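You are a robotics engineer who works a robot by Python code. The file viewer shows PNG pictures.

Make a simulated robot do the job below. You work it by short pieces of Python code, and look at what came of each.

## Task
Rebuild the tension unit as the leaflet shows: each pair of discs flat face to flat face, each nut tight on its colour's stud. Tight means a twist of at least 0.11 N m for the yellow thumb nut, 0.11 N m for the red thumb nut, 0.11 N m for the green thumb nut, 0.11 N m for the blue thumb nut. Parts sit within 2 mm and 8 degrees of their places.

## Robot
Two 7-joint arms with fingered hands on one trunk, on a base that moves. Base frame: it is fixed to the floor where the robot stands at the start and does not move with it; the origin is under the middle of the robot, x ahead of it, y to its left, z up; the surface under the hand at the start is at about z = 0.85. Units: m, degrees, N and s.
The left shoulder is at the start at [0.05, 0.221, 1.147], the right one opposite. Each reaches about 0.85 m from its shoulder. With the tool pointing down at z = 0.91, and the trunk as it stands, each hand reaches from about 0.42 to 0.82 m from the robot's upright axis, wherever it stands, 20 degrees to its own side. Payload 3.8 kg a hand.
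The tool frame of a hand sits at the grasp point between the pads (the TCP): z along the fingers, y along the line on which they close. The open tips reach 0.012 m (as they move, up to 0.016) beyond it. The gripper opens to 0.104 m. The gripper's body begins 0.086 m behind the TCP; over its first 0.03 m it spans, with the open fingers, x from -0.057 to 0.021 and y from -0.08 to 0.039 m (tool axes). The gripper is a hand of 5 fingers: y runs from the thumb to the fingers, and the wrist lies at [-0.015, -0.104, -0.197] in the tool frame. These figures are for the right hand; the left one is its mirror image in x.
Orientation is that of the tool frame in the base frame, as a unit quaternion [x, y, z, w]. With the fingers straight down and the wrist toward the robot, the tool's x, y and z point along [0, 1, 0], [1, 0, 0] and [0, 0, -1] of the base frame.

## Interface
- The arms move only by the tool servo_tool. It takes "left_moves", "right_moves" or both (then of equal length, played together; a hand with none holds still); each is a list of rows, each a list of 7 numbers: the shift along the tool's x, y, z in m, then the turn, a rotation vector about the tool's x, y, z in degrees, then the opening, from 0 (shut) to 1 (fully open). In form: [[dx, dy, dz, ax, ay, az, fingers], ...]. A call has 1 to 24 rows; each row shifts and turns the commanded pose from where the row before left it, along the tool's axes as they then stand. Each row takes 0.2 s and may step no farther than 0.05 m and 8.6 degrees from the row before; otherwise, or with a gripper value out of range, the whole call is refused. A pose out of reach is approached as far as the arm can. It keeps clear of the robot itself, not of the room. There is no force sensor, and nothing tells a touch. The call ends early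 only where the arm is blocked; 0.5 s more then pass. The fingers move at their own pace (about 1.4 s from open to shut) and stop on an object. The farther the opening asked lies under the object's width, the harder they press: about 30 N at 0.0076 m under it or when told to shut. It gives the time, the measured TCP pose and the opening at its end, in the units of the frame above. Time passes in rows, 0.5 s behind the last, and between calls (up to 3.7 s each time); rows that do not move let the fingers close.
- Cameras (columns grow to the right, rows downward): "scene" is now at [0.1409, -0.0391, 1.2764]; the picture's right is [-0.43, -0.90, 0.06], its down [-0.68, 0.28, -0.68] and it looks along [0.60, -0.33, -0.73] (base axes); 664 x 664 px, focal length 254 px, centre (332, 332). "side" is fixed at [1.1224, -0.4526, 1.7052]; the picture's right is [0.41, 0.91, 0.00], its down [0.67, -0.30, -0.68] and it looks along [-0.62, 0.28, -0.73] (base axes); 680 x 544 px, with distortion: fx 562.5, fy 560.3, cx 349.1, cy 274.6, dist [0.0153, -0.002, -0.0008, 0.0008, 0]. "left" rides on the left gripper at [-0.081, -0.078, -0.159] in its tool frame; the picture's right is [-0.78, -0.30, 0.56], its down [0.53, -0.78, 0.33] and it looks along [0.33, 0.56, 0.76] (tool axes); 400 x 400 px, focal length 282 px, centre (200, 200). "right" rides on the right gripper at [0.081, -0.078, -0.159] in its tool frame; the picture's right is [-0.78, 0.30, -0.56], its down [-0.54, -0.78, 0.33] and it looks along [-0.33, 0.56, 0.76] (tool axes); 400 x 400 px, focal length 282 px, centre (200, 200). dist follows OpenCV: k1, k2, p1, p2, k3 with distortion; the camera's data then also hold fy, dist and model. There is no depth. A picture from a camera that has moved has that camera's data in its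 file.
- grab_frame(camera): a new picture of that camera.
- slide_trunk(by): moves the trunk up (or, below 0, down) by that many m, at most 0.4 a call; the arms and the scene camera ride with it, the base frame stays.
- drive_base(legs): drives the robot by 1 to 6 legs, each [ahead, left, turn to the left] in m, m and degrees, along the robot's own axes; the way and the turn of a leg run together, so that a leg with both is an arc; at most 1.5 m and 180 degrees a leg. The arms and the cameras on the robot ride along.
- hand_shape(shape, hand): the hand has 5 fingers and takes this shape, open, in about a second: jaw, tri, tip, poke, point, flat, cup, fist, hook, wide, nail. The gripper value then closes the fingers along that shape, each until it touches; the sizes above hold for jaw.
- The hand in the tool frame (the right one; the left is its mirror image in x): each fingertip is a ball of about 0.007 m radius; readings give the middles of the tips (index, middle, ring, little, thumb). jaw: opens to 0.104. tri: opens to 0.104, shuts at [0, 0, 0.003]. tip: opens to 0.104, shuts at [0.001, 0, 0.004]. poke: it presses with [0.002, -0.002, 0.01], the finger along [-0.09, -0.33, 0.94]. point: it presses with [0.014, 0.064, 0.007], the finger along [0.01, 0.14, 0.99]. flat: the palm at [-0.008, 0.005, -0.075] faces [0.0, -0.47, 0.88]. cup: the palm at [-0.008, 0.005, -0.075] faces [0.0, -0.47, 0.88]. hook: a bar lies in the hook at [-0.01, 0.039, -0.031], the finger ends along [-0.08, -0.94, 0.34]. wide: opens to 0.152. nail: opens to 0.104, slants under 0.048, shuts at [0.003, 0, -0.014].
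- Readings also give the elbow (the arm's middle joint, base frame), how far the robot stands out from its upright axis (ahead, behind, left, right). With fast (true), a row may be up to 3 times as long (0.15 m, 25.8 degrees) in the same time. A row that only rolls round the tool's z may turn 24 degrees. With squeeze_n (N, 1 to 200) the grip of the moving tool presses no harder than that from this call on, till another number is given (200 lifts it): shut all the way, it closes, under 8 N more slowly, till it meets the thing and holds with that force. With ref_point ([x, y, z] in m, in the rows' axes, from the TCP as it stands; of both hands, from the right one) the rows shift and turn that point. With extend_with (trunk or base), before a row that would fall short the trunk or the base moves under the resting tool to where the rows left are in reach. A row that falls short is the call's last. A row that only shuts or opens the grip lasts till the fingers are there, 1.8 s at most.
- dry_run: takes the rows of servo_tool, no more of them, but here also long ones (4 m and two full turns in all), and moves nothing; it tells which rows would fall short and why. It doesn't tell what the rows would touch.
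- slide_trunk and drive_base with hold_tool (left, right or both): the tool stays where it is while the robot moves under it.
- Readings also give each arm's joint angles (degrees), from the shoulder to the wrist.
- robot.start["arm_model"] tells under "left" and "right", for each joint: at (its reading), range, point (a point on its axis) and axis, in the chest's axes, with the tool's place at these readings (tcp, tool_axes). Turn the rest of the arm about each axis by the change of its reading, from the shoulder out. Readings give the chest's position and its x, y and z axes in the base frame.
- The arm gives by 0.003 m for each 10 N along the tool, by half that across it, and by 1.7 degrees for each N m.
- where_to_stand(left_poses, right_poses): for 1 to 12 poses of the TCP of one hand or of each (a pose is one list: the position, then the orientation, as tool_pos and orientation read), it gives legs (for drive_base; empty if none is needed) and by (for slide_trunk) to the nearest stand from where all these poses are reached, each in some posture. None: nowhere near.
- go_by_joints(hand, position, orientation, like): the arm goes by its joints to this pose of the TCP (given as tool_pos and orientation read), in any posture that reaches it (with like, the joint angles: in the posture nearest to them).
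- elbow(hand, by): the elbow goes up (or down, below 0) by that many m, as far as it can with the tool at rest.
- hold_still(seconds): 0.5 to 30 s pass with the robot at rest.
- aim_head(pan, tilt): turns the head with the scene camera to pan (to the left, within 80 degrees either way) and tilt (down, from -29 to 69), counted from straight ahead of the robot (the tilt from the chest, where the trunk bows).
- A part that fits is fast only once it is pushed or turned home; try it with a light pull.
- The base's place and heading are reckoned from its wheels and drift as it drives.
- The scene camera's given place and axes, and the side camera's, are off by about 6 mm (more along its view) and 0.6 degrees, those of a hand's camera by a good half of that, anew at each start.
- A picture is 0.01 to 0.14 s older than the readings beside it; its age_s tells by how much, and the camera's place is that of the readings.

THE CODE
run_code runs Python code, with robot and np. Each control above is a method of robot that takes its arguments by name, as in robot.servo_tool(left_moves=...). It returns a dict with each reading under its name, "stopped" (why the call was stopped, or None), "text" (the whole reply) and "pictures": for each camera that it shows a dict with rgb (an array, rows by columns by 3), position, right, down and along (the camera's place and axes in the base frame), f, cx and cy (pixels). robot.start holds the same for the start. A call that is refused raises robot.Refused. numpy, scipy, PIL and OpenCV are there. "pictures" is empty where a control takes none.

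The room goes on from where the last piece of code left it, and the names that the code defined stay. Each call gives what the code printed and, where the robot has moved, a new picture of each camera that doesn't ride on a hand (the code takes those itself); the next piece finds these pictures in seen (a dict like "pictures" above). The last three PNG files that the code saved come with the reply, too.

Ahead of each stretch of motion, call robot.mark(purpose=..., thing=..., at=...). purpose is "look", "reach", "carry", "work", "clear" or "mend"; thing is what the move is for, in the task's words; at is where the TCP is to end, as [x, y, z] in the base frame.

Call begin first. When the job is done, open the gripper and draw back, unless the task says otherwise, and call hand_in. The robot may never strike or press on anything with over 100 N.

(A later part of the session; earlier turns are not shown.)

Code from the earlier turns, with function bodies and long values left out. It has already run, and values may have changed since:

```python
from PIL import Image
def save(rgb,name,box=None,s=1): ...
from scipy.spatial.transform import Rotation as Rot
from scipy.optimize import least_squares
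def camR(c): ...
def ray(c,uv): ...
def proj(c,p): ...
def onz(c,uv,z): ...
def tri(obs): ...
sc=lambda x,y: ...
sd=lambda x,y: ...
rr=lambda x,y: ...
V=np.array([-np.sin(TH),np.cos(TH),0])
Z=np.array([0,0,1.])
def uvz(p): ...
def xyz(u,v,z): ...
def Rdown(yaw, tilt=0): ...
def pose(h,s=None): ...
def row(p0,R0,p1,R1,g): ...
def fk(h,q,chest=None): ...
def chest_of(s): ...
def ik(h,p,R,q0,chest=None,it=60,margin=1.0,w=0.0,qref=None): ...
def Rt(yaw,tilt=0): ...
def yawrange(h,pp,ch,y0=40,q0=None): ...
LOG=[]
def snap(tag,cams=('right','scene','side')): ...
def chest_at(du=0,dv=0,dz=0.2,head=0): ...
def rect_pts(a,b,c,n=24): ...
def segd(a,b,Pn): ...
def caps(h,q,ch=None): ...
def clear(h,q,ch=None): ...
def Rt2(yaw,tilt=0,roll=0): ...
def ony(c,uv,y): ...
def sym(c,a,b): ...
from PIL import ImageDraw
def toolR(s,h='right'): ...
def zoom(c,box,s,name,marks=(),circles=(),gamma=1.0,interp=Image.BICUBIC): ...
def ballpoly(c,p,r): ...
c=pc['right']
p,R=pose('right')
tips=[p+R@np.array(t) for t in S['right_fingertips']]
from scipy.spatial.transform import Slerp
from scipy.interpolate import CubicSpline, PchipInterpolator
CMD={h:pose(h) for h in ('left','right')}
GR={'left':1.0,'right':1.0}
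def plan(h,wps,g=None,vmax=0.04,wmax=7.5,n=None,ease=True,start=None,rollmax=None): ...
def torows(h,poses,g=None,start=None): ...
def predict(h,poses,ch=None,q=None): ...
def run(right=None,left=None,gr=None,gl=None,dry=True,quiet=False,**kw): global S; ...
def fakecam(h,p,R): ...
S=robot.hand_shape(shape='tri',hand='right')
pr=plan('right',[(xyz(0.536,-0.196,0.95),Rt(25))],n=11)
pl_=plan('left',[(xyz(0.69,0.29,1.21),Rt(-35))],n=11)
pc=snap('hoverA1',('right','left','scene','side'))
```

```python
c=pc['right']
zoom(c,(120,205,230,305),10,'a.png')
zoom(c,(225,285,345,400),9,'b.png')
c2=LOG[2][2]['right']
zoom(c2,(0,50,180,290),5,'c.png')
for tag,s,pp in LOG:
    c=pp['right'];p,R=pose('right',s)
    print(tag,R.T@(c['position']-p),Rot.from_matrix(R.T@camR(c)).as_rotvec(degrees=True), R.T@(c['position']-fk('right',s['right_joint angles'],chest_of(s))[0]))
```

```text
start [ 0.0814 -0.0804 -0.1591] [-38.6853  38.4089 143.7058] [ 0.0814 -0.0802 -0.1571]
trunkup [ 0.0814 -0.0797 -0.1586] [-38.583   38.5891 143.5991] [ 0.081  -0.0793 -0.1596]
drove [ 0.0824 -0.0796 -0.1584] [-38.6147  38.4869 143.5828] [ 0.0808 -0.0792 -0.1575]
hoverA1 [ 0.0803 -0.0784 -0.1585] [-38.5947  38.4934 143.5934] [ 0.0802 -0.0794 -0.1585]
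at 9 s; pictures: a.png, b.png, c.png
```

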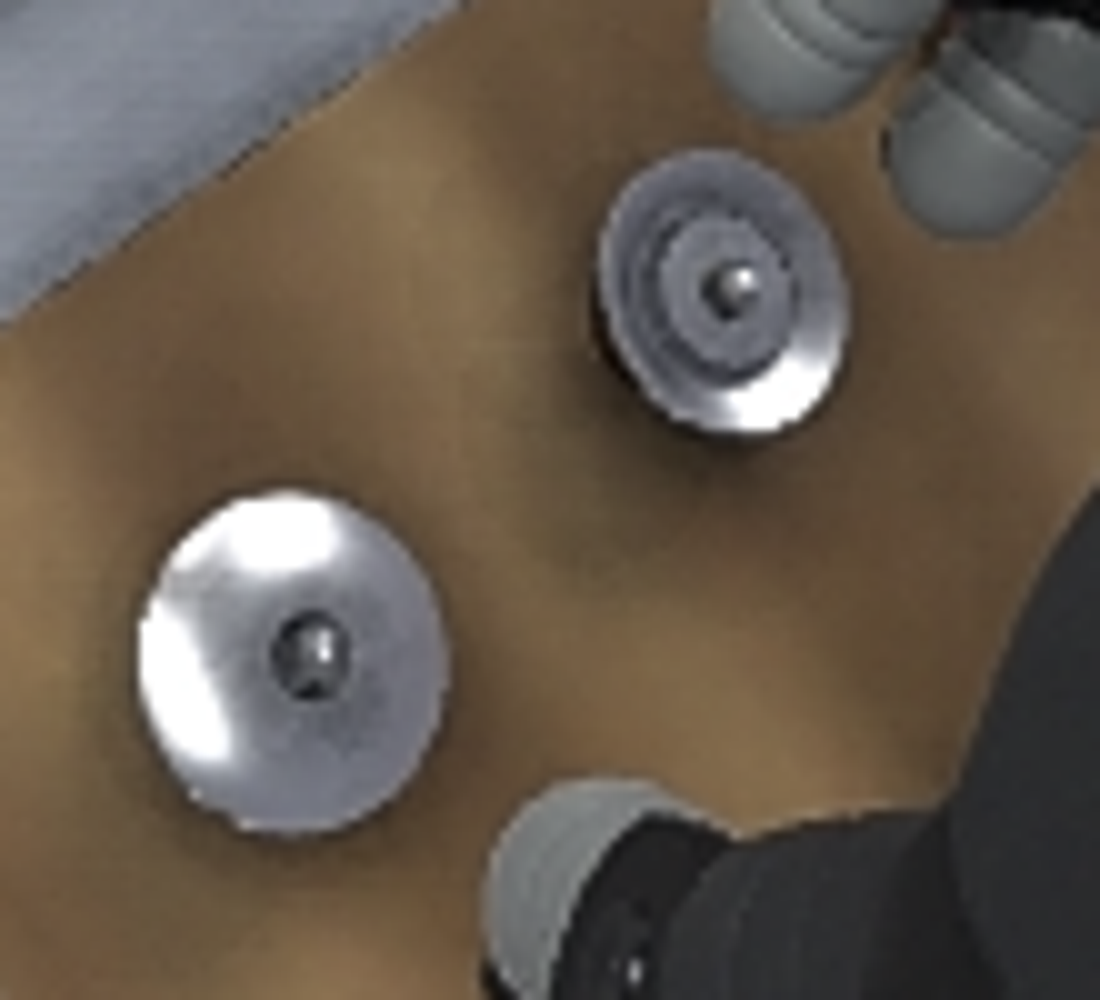

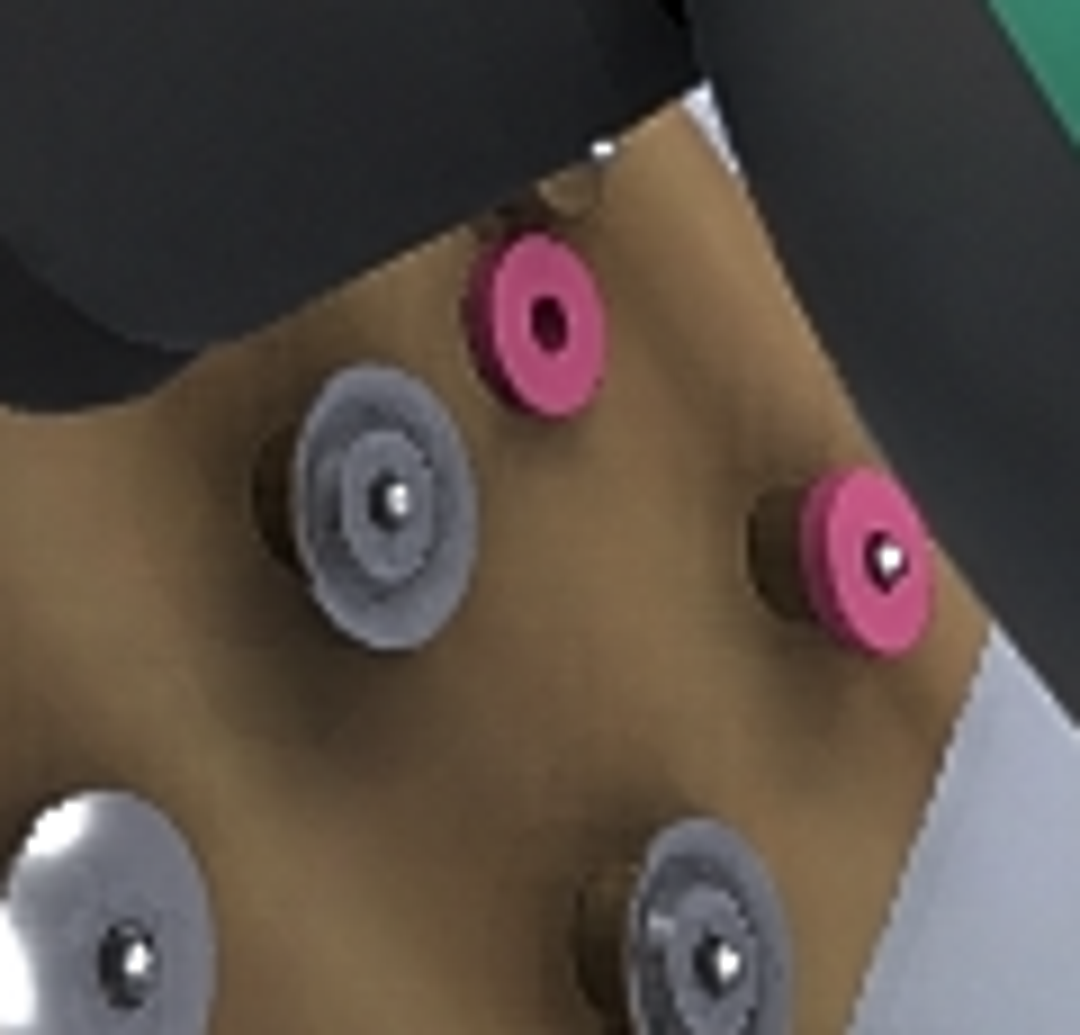

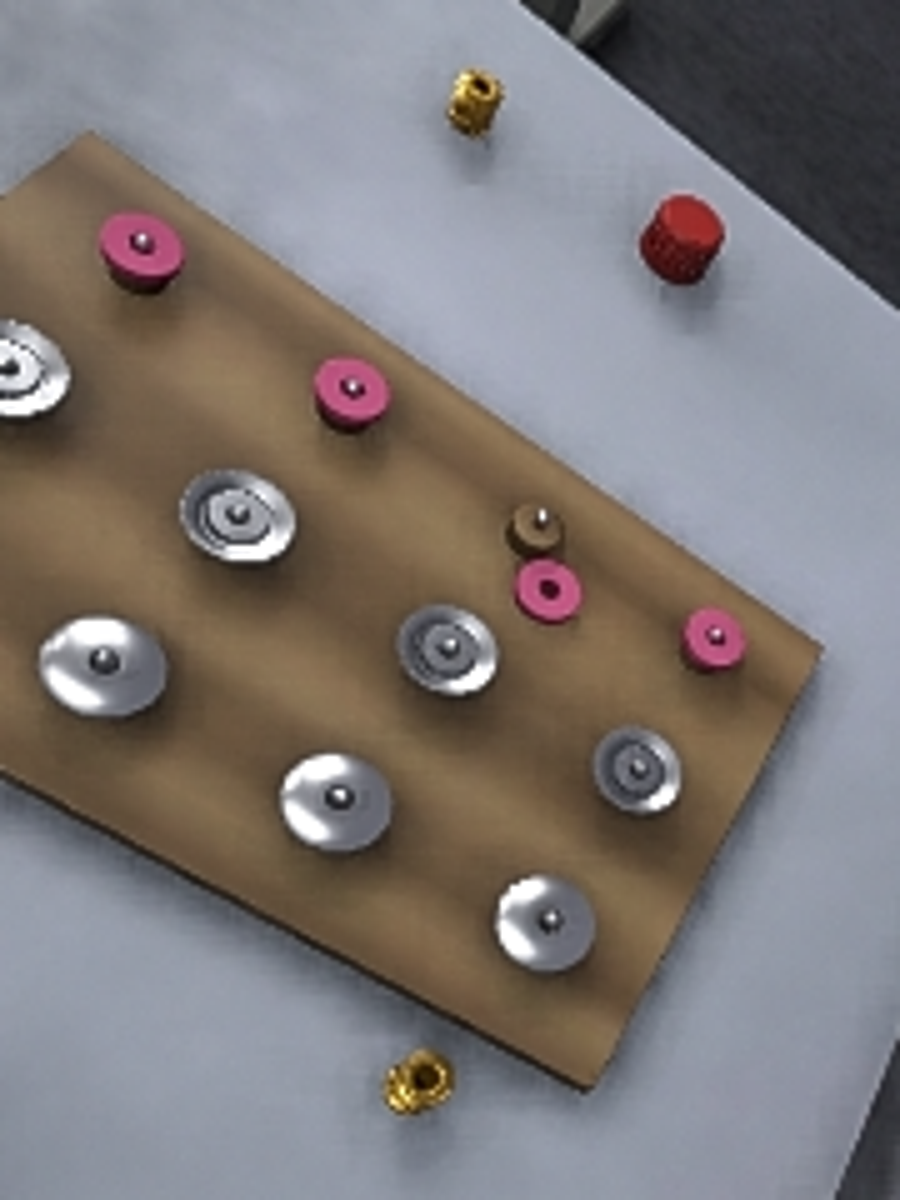

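```python
from scipy.ndimage import map_coordinates, gaussian_filter1d
def cyl_pts(c,cen,r,h,ang,n=None,rb=None):
    """silhouette of a short upright cylinder: cen = middle of its top, h its height"""
    n=Z if n is None else n
    a=np.cross(V,n);a/=np.linalg.norm(a);b=np.cross(n,a)
    rad=np.cos(ang)[:,None]*a+np.sin(ang)[:,None]*b
    pt=cen+r*rad
    near=np.einsum('ij,ij->i',rad,c['position']-pt)>0
    return pt-np.outer(near*h,n)+(0 if rb is None else (near*(rb-r))[:,None]*rad),rad
def img_f(c):
    if '_f' not in c: c['_f']=np.asarray(c['rgb']).astype(np.float32)
    return c['_f']
def edges(c,cen,r,h=0,w=2.5,N=72,cam=None,n=None,thr=12,mask=None,rb=None,chan=None):
    cam=cam or c
    ang=np.linspace(0,2*np.pi,N,endpoint=False)
    pt,rad=cyl_pts(cam,cen,r,h,ang,n,rb);uv=proj(cam,pt)
    nn=Z if n is None else n
    tg=proj(cam,pt+1e-4*np.cross(nn,rad))-uv;tg/=np.linalg.norm(tg,axis=1)[:,None]
    nm=np.stack([tg[:,1],-tg[:,0]],1);nm*=np.sign(np.einsum('ij,ij->i',nm,proj(cam,pt+1e-4*rad)-uv))[:,None]
    s=np.arange(-w-1,w+1.01,0.2);xy=uv[:,None]+s[None,:,None]*nm[:,None]
    im=img_f(c);H,W=im.shape[:2]
    prof=np.stack([map_coordinates(im[...,k],[xy[...,1]-0.5,xy[...,0]-0.5],order=1,mode='nearest') for k in range(3)],-1)
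    if chan is not None: prof=(prof@np.array(chan,float))[...,None]*np.sqrt(3)
    g=np.linalg.norm(gaussian_filter1d(prof,2.5,axis=1,order=1),axis=-1)/0.2/np.sqrt(3)
    gw=g*np.exp(-0.5*(s/(w*0.9))**2);gw[:,:4]=0;gw[:,-4:]=0
    k=gw.argmax(1);out=[]
    for i in range(N):
        j=k[i]
        while 1<j<len(s)-2 and g[i,j+1]>g[i,j]: j+=1
        while 1<j<len(s)-2 and g[i,j-1]>g[i,j]: j-=1
        if j<=3 or j>=len(s)-4 or g[i,j]<thr: continue
        d=0.5*(g[i,j-1]-g[i,j+1])/(g[i,j-1]-2*g[i,j]+g[i,j+1]-1e-9)
        e=uv[i]+(s[j]+0.2*d)*nm[i]
        if not(2<e[0]<W-2 and 2<e[1]<H-2): continue
        if mask is not None and mask[int(e[1]),int(e[0])]: continue
        out.append((ang[i],e[0],e[1],nm[i,0],nm[i,1]))
    return np.array(out).reshape(-1,5)
def eres(cam,E,cen,r,h=0,n=None,rb=None):
    pt,_=cyl_pts(cam,cen,r,h,E[:,0],n,rb)
    return np.einsum('ij,ij->i',np.atleast_2d(proj(cam,pt))-E[:,1:3],E[:,3:5])
def fit1(c,cen,r,h=0,free='xyr',ws=(5,2.5,1.5),cam=None,n=None,**kw):
    cam=cam or c;cen=np.array(cen,float)
    def un(x):
        cc=cen0.copy();cc[:2]+=x[:2];rr_=r0;k=2
        if 'z' in free: cc[2]+=x[k];k+=1
        if 'r' in free: rr_=r0+x[k]
        return cc,rr_
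    for w in ws:
        E=edges(c,cen,r,h,w,cam=cam,n=n,**kw);cen0=cen;r0=r
        if len(E)<10: return None
        s=least_squares(lambda x:eres(cam,E,*un(x*1e-3),h,n,kw.get('rb')),np.zeros(len(free)),loss='cauchy',f_scale=0.15*w)
        cen,r=un(s.x*1e-3)
    res=eres(cam,E,cen,r,h,n,kw.get('rb'));good=np.abs(res)<0.6
    return dict(c=cen,r=r,E=E[good],n=int(good.sum()),rms=float(np.sqrt((res[good]**2).mean())))
def circ(cam,cen,r,h=0,n=None,rb=None): return proj(cam,cyl_pts(cam,cen,r,h,np.linspace(0,2*np.pi,60,endpoint=False),n,rb)[0])
# rough pixel centres of outlines
views={'start':LOG[0][2]['right'],'up':LOG[1][2]['right'],'drove':LOG[2][2]['right'],'hov':LOG[3][2]['right']}
px={'start':dict(A1=(177,483),A2=(261,566),A3=(340,644),A4=(416,718),B1=(251,428),B2=(326,506),B3=(398,579),B4=(467,650),F1=(312,382),F2=(380,455),F3=(442,556),F4=(509,591)),
'drove':dict(A2=(52,458),A3=(168,526),A4=(272,587),B2=(119,382),B3=(224,450),B4=(319,510),F1=(71,249),F2=(176,321),F3=(274,420),F4=(357,444)),
'hov':dict(A1=(373,677),A2=(483,835),B1=(480,586),B3=(669,853),F3=(712,802),F4=(803,868))}
px['up']=px['start']
OBS=[]
for vn,d in px.items():
    for k,uv in d.items():
        c=views[vn];z=0.865 if k=='F3' else 0.874
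        f=fit1(c,onz(c,(uv[0]/2.5,uv[1]/2.5),z),0.011 if k[0]=='F' else 0.016,0.004 if k[0]=='F' else 0.0,ws=(3,2,1.5))
        print(vn,k,uvz(f['c']),round(f['r'],4),f['n'],round(f['rms'],2));OBS.append((vn,k,f))
```

```text
start A1 [ 0.5336 -0.1998  0.874 ] 0.0143 62 0.21
start A2 [ 0.5328 -0.2684  0.874 ] 0.0146 60 0.19
start A3 [ 0.5319 -0.3371  0.874 ] 0.0148 63 0.24
start A4 [ 0.5313 -0.4062  0.874 ] 0.0148 60 0.22
start B1 [ 0.5938 -0.1997  0.874 ] 0.0151 71 0.2
start B2 [ 0.593 -0.269  0.874] 0.015 72 0.19
start B3 [ 0.5925 -0.3382  0.874 ] 0.0149 72 0.15
start B4 [ 0.5919 -0.4075  0.874 ] 0.0149 69 0.14
start F1 [ 0.6556 -0.2     0.874 ] 0.0099 70 0.19
start F2 [ 0.6549 -0.2693  0.874 ] 0.01 71 0.2
start F3 [ 0.6379 -0.3539  0.865 ] 0.0098 72 0.21
start F4 [ 0.6534 -0.4091  0.874 ] 0.0099 60 0.24
drove A2 [ 0.5336 -0.2706  0.874 ] 0.0143 59 0.18
drove A3 [ 0.5327 -0.3392  0.874 ] 0.0145 68 0.22
drove A4 [ 0.532  -0.4082  0.874 ] 0.0147 59 0.24
drove B2 [ 0.5938 -0.2701  0.874 ] 0.0151 70 0.2
drove B3 [ 0.593  -0.3395  0.874 ] 0.0149 71 0.16
drove B4 [ 0.5923 -0.4088  0.874 ] 0.0148 70 0.16
drove F1 [ 0.6561 -0.2005  0.874 ] 0.0097 69 0.21
drove F2 [ 0.6553 -0.2705  0.874 ] 0.0098 66 0.2
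drove F3 [ 0.6384 -0.3549  0.865 ] 0.0099 72 0.22
drove F4 [ 0.6538 -0.4099  0.874 ] 0.0099 71 0.22
hov A1 [ 0.5339 -0.1972  0.874 ] 0.0146 70 0.19
hov A2 [ 0.5329 -0.2656  0.874 ] 0.0147 53 0.15
hov B1 [ 0.5945 -0.1983  0.874 ] 0.015 72 0.18
hov B3 [ 0.5927 -0.337   0.874 ] 0.015 72 0.19
hov F3 [ 0.6364 -0.3521  0.865 ] 0.011 59 0.21
hov F4 [ 0.6527 -0.4081  0.874 ] 0.011 54 0.23
up A1 [ 0.5334 -0.1986  0.874 ] 0.0144 63 0.19
up A2 [ 0.5329 -0.2674  0.874 ] 0.0146 57 0.19
up A3 [ 0.532  -0.3364  0.874 ] 0.0148 66 0.21
up A4 [ 0.5316 -0.4054  0.874 ] 0.0148 57 0.18
up B1 [ 0.5939 -0.1982  0.874 ] 0.0152 72 0.16
up B2 [ 0.5934 -0.2676  0.874 ] 0.0151 72 0.17
up B3 [ 0.5927 -0.3372  0.874 ] 0.015 72 0.12
up B4 [ 0.5922 -0.4066  0.874 ] 0.015 71 0.17
up F1 [ 0.6559 -0.1983  0.874 ] 0.0097 71 0.22
up F2 [ 0.6551 -0.2683  0.874 ] 0.0098 70 0.24
up F3 [ 0.6383 -0.3527  0.865 ] 0.0097 67 0.28
up F4 [ 0.6539 -0.4085  0.874 ] 0.0097 64 0.25
at 9 s; pictures: none, as the robot has not moved
```

```python
from scipy.sparse import lil_matrix
LM={}
for i in range(4):
    LM[f'A{i+1}']=dict(c=xyz(0.5336-0.0007*i,-0.199-0.069*i,0.874),g='A')
    LM[f'B{i+1}']=dict(c=xyz(0.594-0.0007*i,-0.199-0.069*i,0.874),g='B')
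    LM[f'F{i+1}']=dict(c=xyz(0.6556-0.0007*i,-0.199-0.069*i,0.874),g='F')
LM['F3']=dict(c=xyz(0.638,-0.353,0.865),g='F3')
for k,p in dict(sY=[0.4003,-0.0807,0.8939],sR=[0.3828,-0.143,0.8934],sG=[0.3663,-0.2049,0.8938],sB=[0.3496,-0.2673,0.8934]).items(): LM[k]=dict(c=np.array(p),g='S')
GP={'A':dict(z=0.874,r=0.015,h=0.0),'B':dict(z=0.874,r=0.015,h=0.0),'F':dict(z=0.874,r=0.01,h=0.003),'F3':dict(z=0.865,r=0.01,h=0.003),'S':dict(z=0.8935,r=0.017,h=0.0)}
MOUNT={k:np.zeros(6) for k in ('right','left','scene','side')}   # camera axes: mm, mrad
DRIFT=np.zeros(3)
VIEWS={}
def corr(c,typ,epoch=1,noise=None,mount=None,drift=None):
    m=MOUNT[typ] if mount is None else mount;R=camR(c);p=np.array(c['position'],float)
    p=p+R@m[:3]*1e-3;R=R@Rot.from_rotvec(m[3:]*1e-3).as_matrix()
    if noise is not None: p=p+noise[:3]*1e-3;R=Rot.from_rotvec(noise[3:]*1e-3).as_matrix()@R
    if epoch==0 and typ!='side':
        d=DRIFT if drift is None else drift;Rz=Rot.from_rotvec([0,0,d[2]*1e-3]).as_matrix();p=Rz@p+np.r_[d[:2],0]*1e-3;R=Rz@R
    o={k:v for k,v in c.items()};o.update(position=p,right=R[:,0],down=R[:,1],along=R[:,2]);return o
def vcam(vn): v=VIEWS[vn];return corr(v['c'],v['typ'],v['ep'],v['noise'])
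def addview(vn,c,typ,ep=1): VIEWS[vn]=dict(c=c,typ=typ,ep=ep,noise=np.zeros(6),obs={})
def observe(vn,keys,ws=(3,2,1.5),minn=25,show=True,mask=None):
    v=VIEWS[vn];cam=vcam(vn)
    for k in keys:
        g=GP[LM[k]['g']];uv=proj(cam,LM[k]['c'])
        if not(0<uv[0]<v['c']['rgb'].shape[1] and 0<uv[1]<v['c']['rgb'].shape[0]): continue
        f=fit1(v['c'],LM[k]['c'],g['r'],g['h'],free='xy',ws=ws,cam=cam,mask=mask)
        if f and f['n']>=minn:
            v['obs'][k]=f['E']
            if show: print(vn,k,np.round(1000*uvz(f['c']-LM[k]['c']),1)[:2],f['n'],round(f['rms'],2),end=' | ')
    if show: print()
for vn,c in views.items(): addview('r_'+vn,c,'right',0 if vn in('start','up') else 1)
for vn,k,f in OBS: VIEWS['r_'+vn]['obs'][k]=f['E']
for i,nm in enumerate(['start','up','drove']): addview('s_'+nm,LOG[i][2]['scene'],'scene',0 if i<2 else 1)
addview('side',LOG[0][2]['side'],'side')
def drawview(vn,box,s,name,keys=None):
    cam=vcam(vn);keys=keys or LM
    return zoom(VIEWS[vn]['c'],box,s,name,circles=[circ(cam,LM[k]['c'],GP[LM[k]['g']]['r'],GP[LM[k]['g']]['h']) for k in keys])
drawview('side',(110,230,400,420),4,'a.png');drawview('s_start',(250,270,480,400),5,'b.png');drawview('s_drove',(230,340,420,520),5,'c.png')
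```

```text
at 9 s; pictures: a.png, b.png, c.png
```

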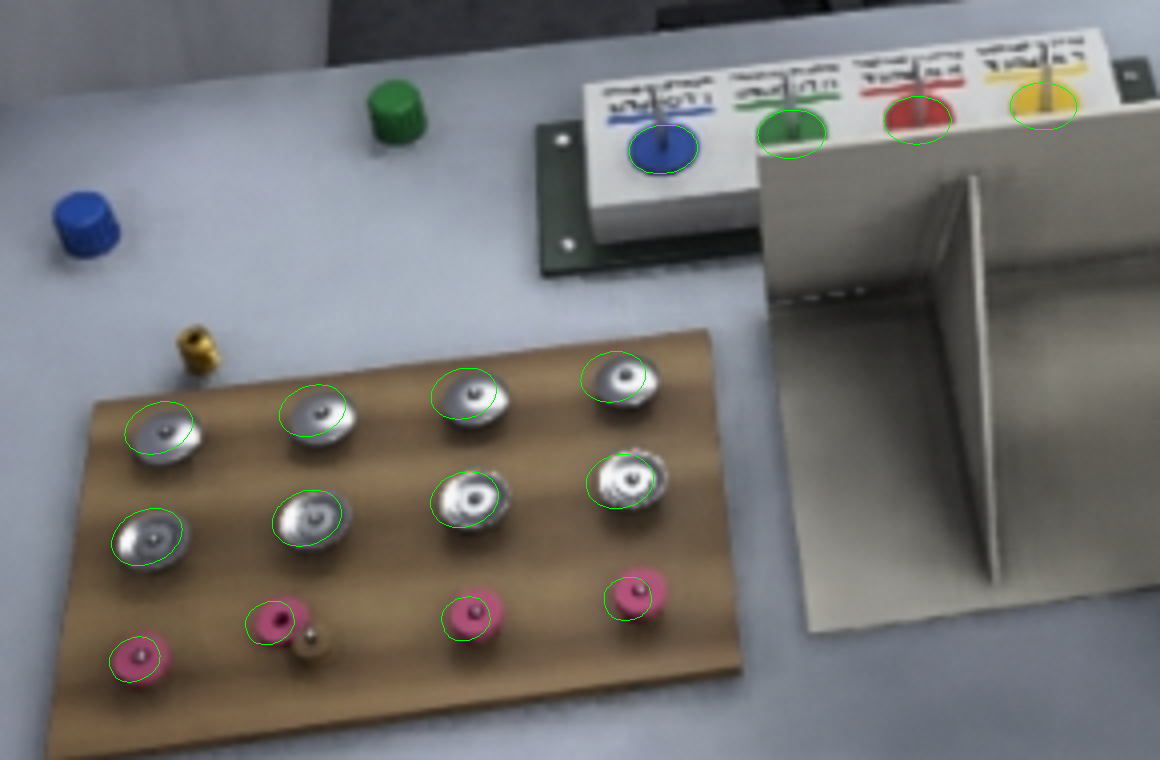

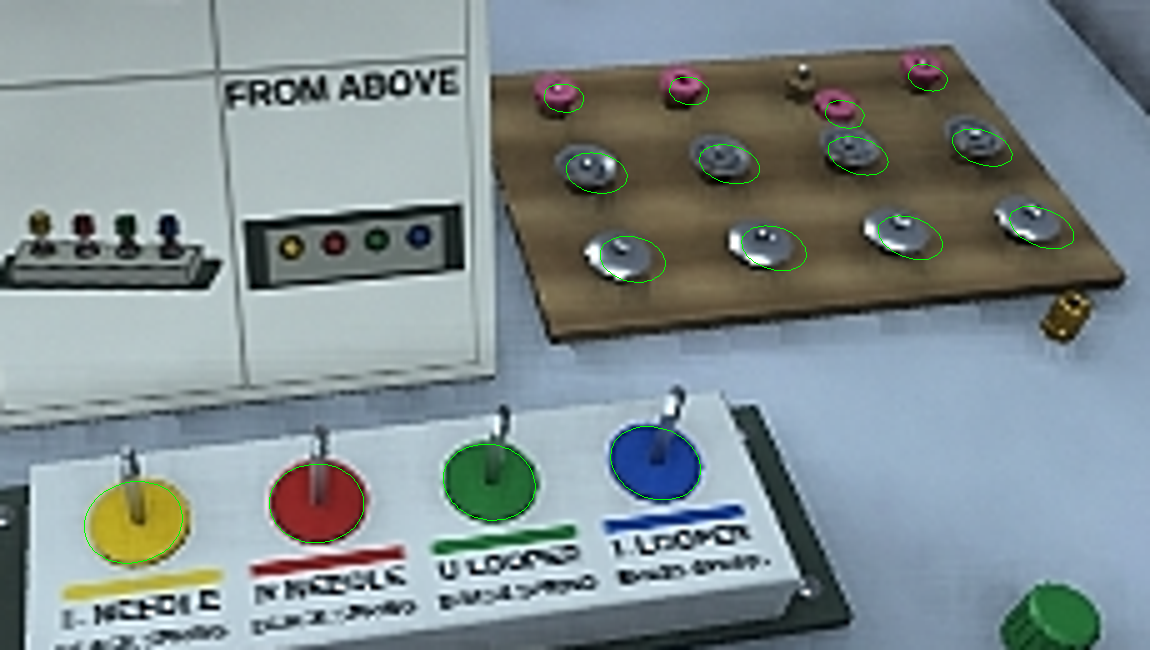

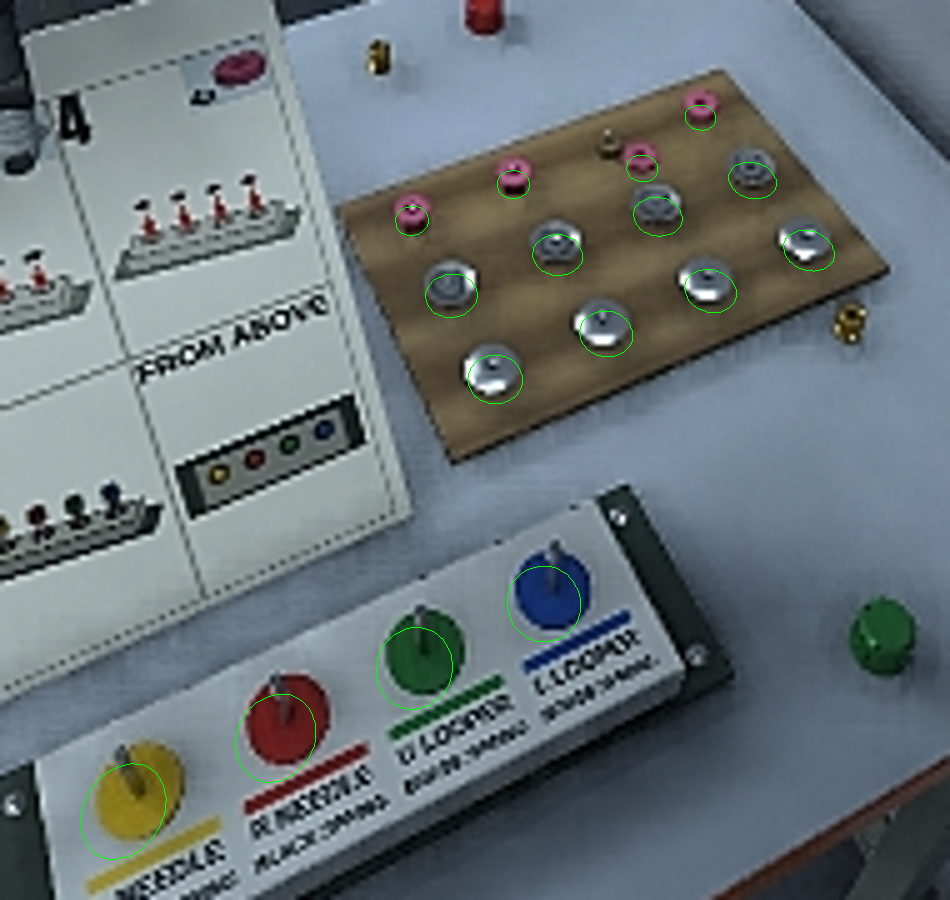

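```python
SIG={'right':(2.5,4.5),'left':(2.5,4.5),'scene':(5,8),'side':(5,8)}
NZ={'right':(0.7,0.7),'left':(0.7,0.7),'scene':(0.7,0.7),'side':(0.01,0.01)}
def BA(vns=None,fixh=True,show=True):
    global DRIFT
    vns=vns or list(VIEWS);keys=sorted({k for vn in vns for k in VIEWS[vn]['obs']});gs=sorted({LM[k]['g'] for k in keys})
    idx={};x0=[]
    def add(n,v): idx[n]=slice(len(x0),len(x0)+len(v));x0.extend(v)
    for t in MOUNT: add(('m',t),MOUNT[t])
    add('d',DRIFT)
    for vn in vns: add(('n',vn),VIEWS[vn]['noise'])
    for k in keys: add(('l',k),LM[k]['c'][:2]*1e3)
    for g in gs: add(('g',g),[GP[g]['z']*1e3,GP[g]['r']*1e3])
    x0=np.array(x0,float);blocks=[]
    def fun(x,rec=False):
        out=[]
        for vn in vns:
            v=VIEWS[vn];cam=corr(v['c'],v['typ'],v['ep'],x[idx[('n',vn)]],x[idx[('m',v['typ'])]],x[idx['d']])
            for k,E in v['obs'].items():
                g=LM[k]['g'];z,r=x[idx[('g',g)]]*1e-3;cen=np.r_[x[idx[('l',k)]]*1e-3,z]
                if E.ndim==1: e=(proj(cam,cen)-E)/0.5
                else:
                    e=eres(cam,E,cen,r,GP[g]['h'])
                    # a common outward bias of the edge is only weakly penalised
                    m=e.mean();e=(e-m*0.85)/(0.2*np.sqrt(len(e)/12))
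                out.append(e)
                if rec: blocks.append((len(e),[('n',vn),('m',v['typ']),'d',('l',k),('g',g)]))
            s=NZ[v['typ']];out.append(x[idx[('n',vn)]]/np.repeat(s,3))
            if rec: blocks.append((6,[('n',vn)]))
        for t in MOUNT:
            out.append(x[idx[('m',t)]]/np.repeat(SIG[t],3))
            if rec: blocks.append((6,[('m',t)]))
        out.append(x[idx['d']]/np.array([4,4,8.]))
        if rec: blocks.append((3,['d']))
        for g in gs:
            out.append((x[idx[('g',g)]]-x0[idx[('g',g)]])/np.array([30,3.]))
            if rec: blocks.append((2,[('g',g)]))
        return np.concatenate(out)
    r0=fun(x0,True);Sp=lil_matrix((len(r0),len(x0)),dtype=int);i=0
    for n,ks in blocks:
        for k in ks: Sp[i:i+n,idx[k]]=1
        i+=n
    from scipy.optimize._numdiff import approx_derivative,group_columns
    gc=group_columns(Sp);x=x0.copy()
    for it in range(6):
        r=fun(x);J=approx_derivative(fun,x,method='2-point',abs_step=1e-3,f0=r,sparsity=(Sp,gc))
        H=(J.T@J).toarray();d=-np.linalg.solve(H+1e-9*np.eye(len(x)),J.T@r);x+=d
        if np.abs(d).max()<0.02: break
    sd_=np.sqrt(np.diag(np.linalg.inv(H)))
    for t in MOUNT: MOUNT[t]=x[idx[('m',t)]]
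    DRIFT=x[idx['d']]
    for vn in vns: VIEWS[vn]['noise']=x[idx[('n',vn)]]
    for g in gs: GP[g]['z'],GP[g]['r']=x[idx[('g',g)]]*1e-3
    for k in keys: LM[k]['c']=np.r_[x[idx[('l',k)]]*1e-3,GP[LM[k]['g']]['z']]
    if show:
        print('rms',np.sqrt((fun(x)**2).mean()).round(2),'drift',DRIFT.round(1))
        for t in MOUNT: print(t,MOUNT[t].round(1),'+-',sd_[idx[('m',t)]].round(1))
        for g in gs: print(g,x[idx[('g',g)]].round(2),'+-',sd_[idx[('g',g)]].round(2),end='; ')
        print()
        for vn in vns[-8:]: print(vn,VIEWS[vn]['noise'].round(1))
VIEWS['side']['obs']={k:np.array([110+x/4,230+y/4]) for k,(x,y) in dict(A1=(627,381),A2=(476,399),A3=(323,418),A4=(167,437),B1=(633,479),B4=(154,539),F1=(641,591),F4=(141,657),sB=(664,148)).items()}
VIEWS['s_start']['obs']={k:np.array([250+x/5,270+y/5]) for k,(x,y) in dict(A1=(617,255),A4=(1027,221),B1=(588,166),B4=(974,138),F1=(558,91),F4=(924,66),sY=(138,520),sR=(319,500),sG=(491,481),sB=(657,462)).items()}
VIEWS['s_drove']['obs']={k:np.array([230+x/5,340+y/5]) for k,(x,y) in dict(A1=(492,371),A4=(805,243),B1=(451,284),B4=(752,170),F1=(412,211),F4=(701,105),sY=(140,791),sR=(289,720),sG=(426,651),sB=(553,589)).items()}
import time;t0=time.time();BA();print(time.time()-t0)
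brd=[k for k in LM if k[0] in 'ABF'];sts=['sY','sR','sG','sB']
for vn in ['side','s_start','s_drove','s_up']:
    VIEWS[vn]['obs']={};observe(vn,brd+(sts if vn!='side' else ['sB']),ws=(2.5,1.5,1.2),show=False)
BA()
for k in LM: print(k,uvz(LM[k]['c']),end='; ')
drawview('side',(110,230,400,420),4,'a.png');drawview('s_start',(250,270,480,400),5,'b.png');drawview('r_hov',(100,180,360,400),5,'c.png')
```

```text
rms 0.44 drift [ 1.  -0.8 -1.9]
right [-0.9  0.4 -0.7  3.7  0.1 -2. ] +- [1.9 1.9 2.1 2.8 2.3 2.6]
left [0. 0. 0. 0. 0. 0.] +- [2.5 2.5 2.5 4.5 4.5 4.5]
scene [ 2.5  0.8 -5.  -5.1 -2.6  4.3] +- [2.9 3.1 2.6 4.  3.9 3.4]
side [-2.1  1.9  1.3 -2.9 -1.7  7.2] +- [4.1 4.1 3.8 4.2 3.8 3.9]
A [867.95  14.97] +- [2.59 0.15]; B [872.19  14.99] +- [2.57 0.16]; F [872.71  10.59] +- [2.59 0.18]; F3 [861.89  10.61] +- [2.61 0.28]; S [888.1  17. ] +- [2.94 3.  ]; 
r_start [-0.   0.5  0.5  0.7  0.2  0.7]
r_up [ 0.2 -0.4 -0.5  0.7  0.3 -0.7]
r_drove [ 0.   0.3  0.3  0.2 -0.  -1.5]
r_hov [-0.1 -0.4 -0.3 -1.5 -0.8  1.6]
s_start [-0.1 -0.2 -0.1  0.   0.1 -0. ]
s_up [0. 0. 0. 0. 0. 0.]
s_drove [ 0.   0.2  0.2  0.  -0.1  0. ]
side [-0. -0. -0. -0. -0. -0.]
0.7046647071838379
rms 0.52 drift [ 1.2 -0.9 -1.9]
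right [-4.2  1.7 -1.7  6.7  4.2 -6. ] +- [1.7 1.7 1.9 2.3 1.7 2.3]
left [0. 0. 0. 0. 0. 0.] +- [2.5 2.5 2.5 4.5 4.5 4.5]
scene [  1.3  -1.4  -1.6 -13.1   0.    2.2] +- [1.9 2.1 1.9 1.9 2.2 2.1]
side [-10.2   6.3  -2.4   4.7   6.8   3.1] +- [3.1 3.4 3.2 3.  2.2 2.4]
A [868.3   14.77] +- [2.31 0.12]; B [871.69  14.94] +- [2.31 0.13]; F [874.04  10.36] +- [2.32 0.14]; F3 [863.8   10.43] +- [2.33 0.23]; S [890.13  17.55] +- [2.35 0.23]; 
r_start [-0.1  0.7  0.2  0.9  0.3  0.5]
r_up [ 0.1 -0.1 -0.8  0.8  0.5 -0.9]
r_drove [-0.   0.2  0.8  0.5 -0.1 -1.3]
r_hov [-0.  -0.5 -0.3 -2.1 -1.3  1.8]
s_start [-0.9 -0.5 -0.2 -1.1  0.2  1.1]
s_up [ 1.1 -0.1 -0.5  1.   0.2 -0.9]
s_drove [ 0.   0.6  0.8  0.2 -0.3 -0.1]
side [ 0. -0. -0.  0.  0. -0.]
A1 [ 0.5342 -0.1975  0.8683]; B1 [ 0.5939 -0.1975  0.8717]; F1 [ 0.6538 -0.1977  0.874 ]; A2 [ 0.5339 -0.2673  0.8683]; B2 [ 0.5935 -0.2672  0.8717]; F2 [ 0.6535 -0.2675  0.874 ]; A3 [ 0.5335 -0.3368  0.8683]; B3 [ 0.5933 -0.3372  0.8717]; F3 [ 0.6377 -0.3518  0.8638]; A4 [ 0.5334 -0.4067  0.8683]; B4 [ 0.5927 -0.4069  0.8717]; F4 [ 0.6532 -0.4071  0.874 ]; sY [0.4049 0.0235 0.8901]; sR [ 0.4048 -0.0404  0.8901]; sG [ 0.4045 -0.1046  0.8901]; sB [ 0.4043 -0.1688  0.8901];
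at 9 s; pictures: a.png, b.png, c.png
```

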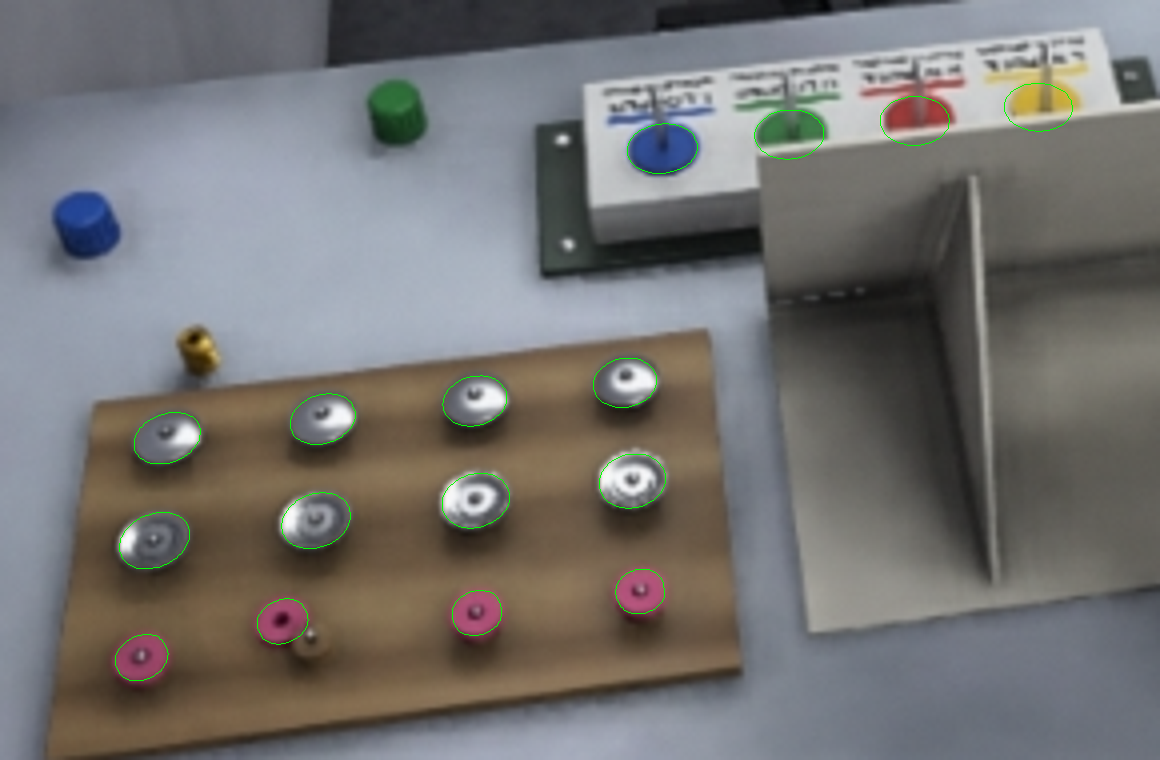

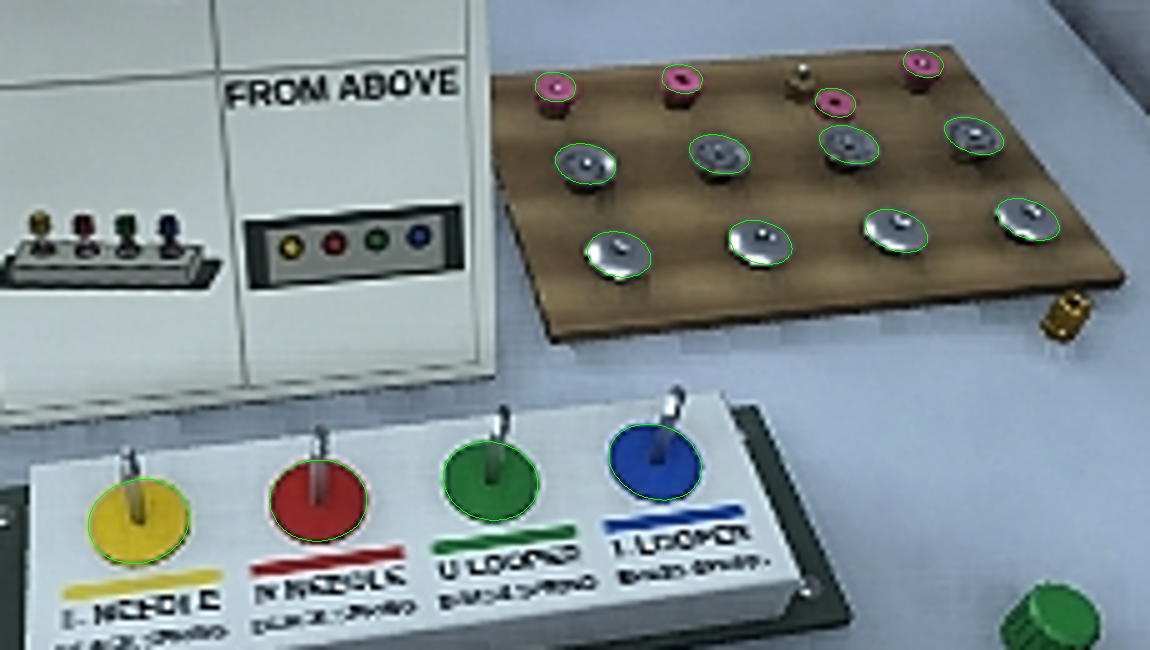

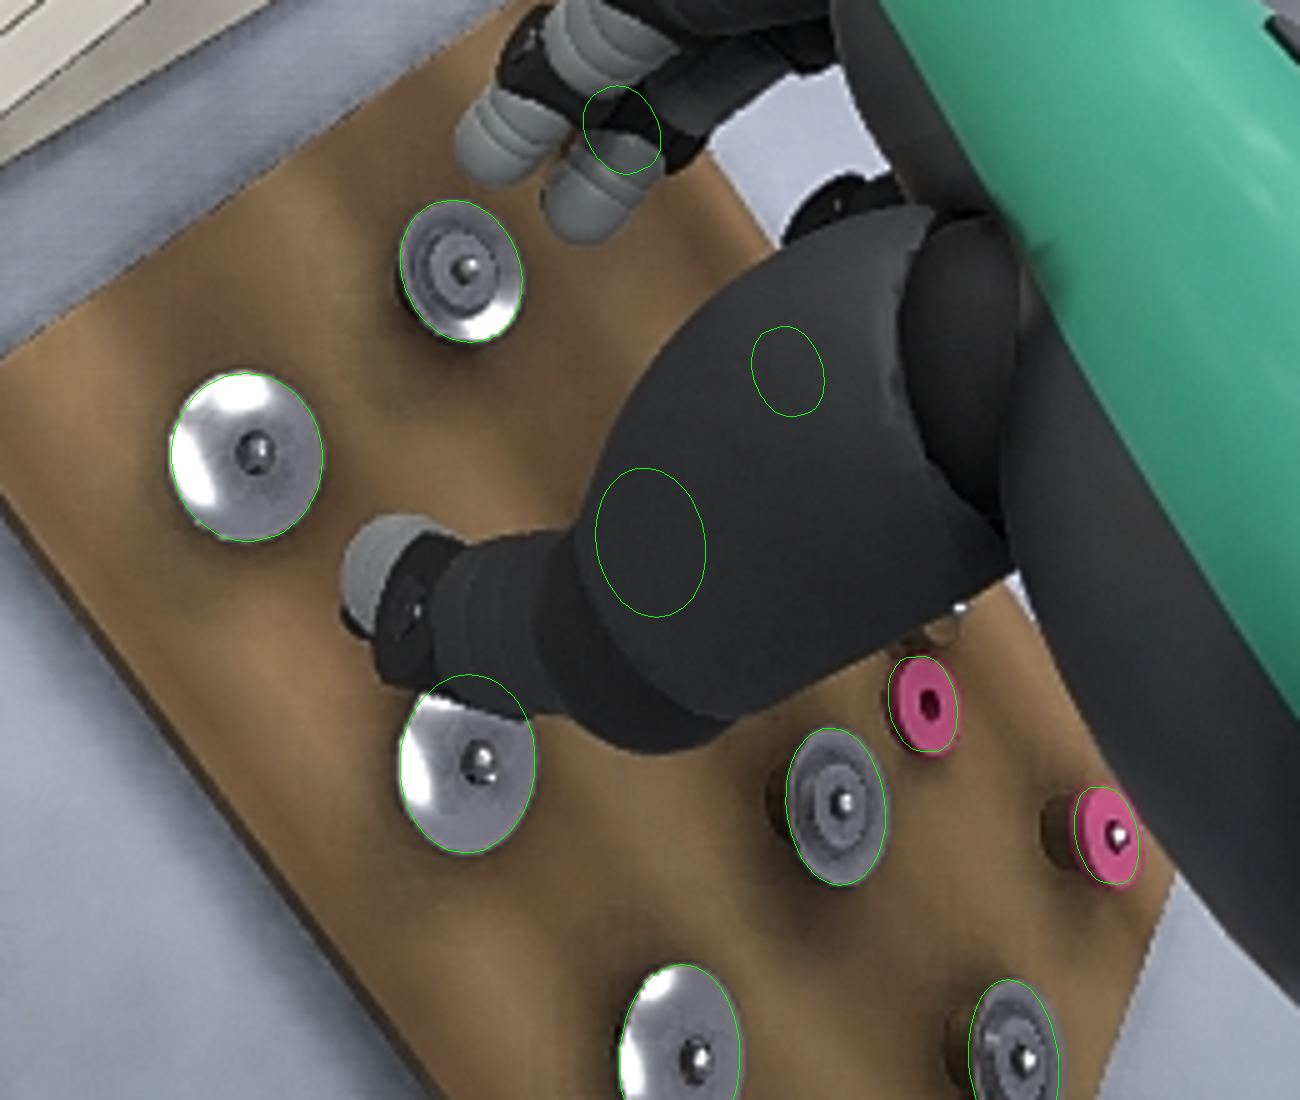

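```python
c=LOG[3][2]['right'];s=LOG[3][1]
CAMOFF={'right':np.array([0.081,-0.0787,-0.1587]),'left':np.array([-0.081,-0.0787,-0.1587])}
MR=Rot.from_rotvec([-38.61,38.50,143.61],degrees=True).as_matrix()
MM={'right':MR,'left':Rot.from_rotvec([-38.61,-38.50,-143.61],degrees=True).as_matrix()}
def toolcam(h,mount=None):
    R=MM[h];c=dict(position=CAMOFF[h],right=R[:,0],down=R[:,1],along=R[:,2],f=281.6,cx=200.,cy=200.)
    return corr(c,h,1,None,mount)
tc0=toolcam('right',np.zeros(6));tc1=toolcam('right')
tips=np.array(s['right_fingertips'])[[0,1,4]]
im=zoom(c,(160,185,240,315),9,None,circles=[ballpoly(tc0,t,0.007) for t in tips],gamma=0.7)
im2=zoom(c,(160,185,240,315),9,None,circles=[ballpoly(tc1,t,0.007) for t in tips],gamma=0.7)
def hcat(ims,name):
    W=sum(i.width for i in ims);H=max(i.height for i in ims);o=Image.new('RGB',(W,H));x=0
    for i in ims:o.paste(i,(x,0));x+=i.width
    o.save(name)
hcat([im,im2],'a.png')
cs=corr(LOG[3][2]['side'],'side');p,R=pose('right',s)
T3=[p+R@t for t in np.array(s['right_fingertips'])]
i1=zoom(LOG[3][2]['side'],(235,275,305,335),10,None,circles=[ballpoly(cs,t,0.007) for t in T3],gamma=0.7)
cs=corr(LOG[3][2]['scene'],'scene')
i2=zoom(LOG[3][2]['scene'],(295,355,365,415),10,None,circles=[ballpoly(cs,t,0.007) for t in T3],gamma=0.7)
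hcat([i1,i2],'b.png')
```

```text
at 9 s; pictures: a.png, b.png
```

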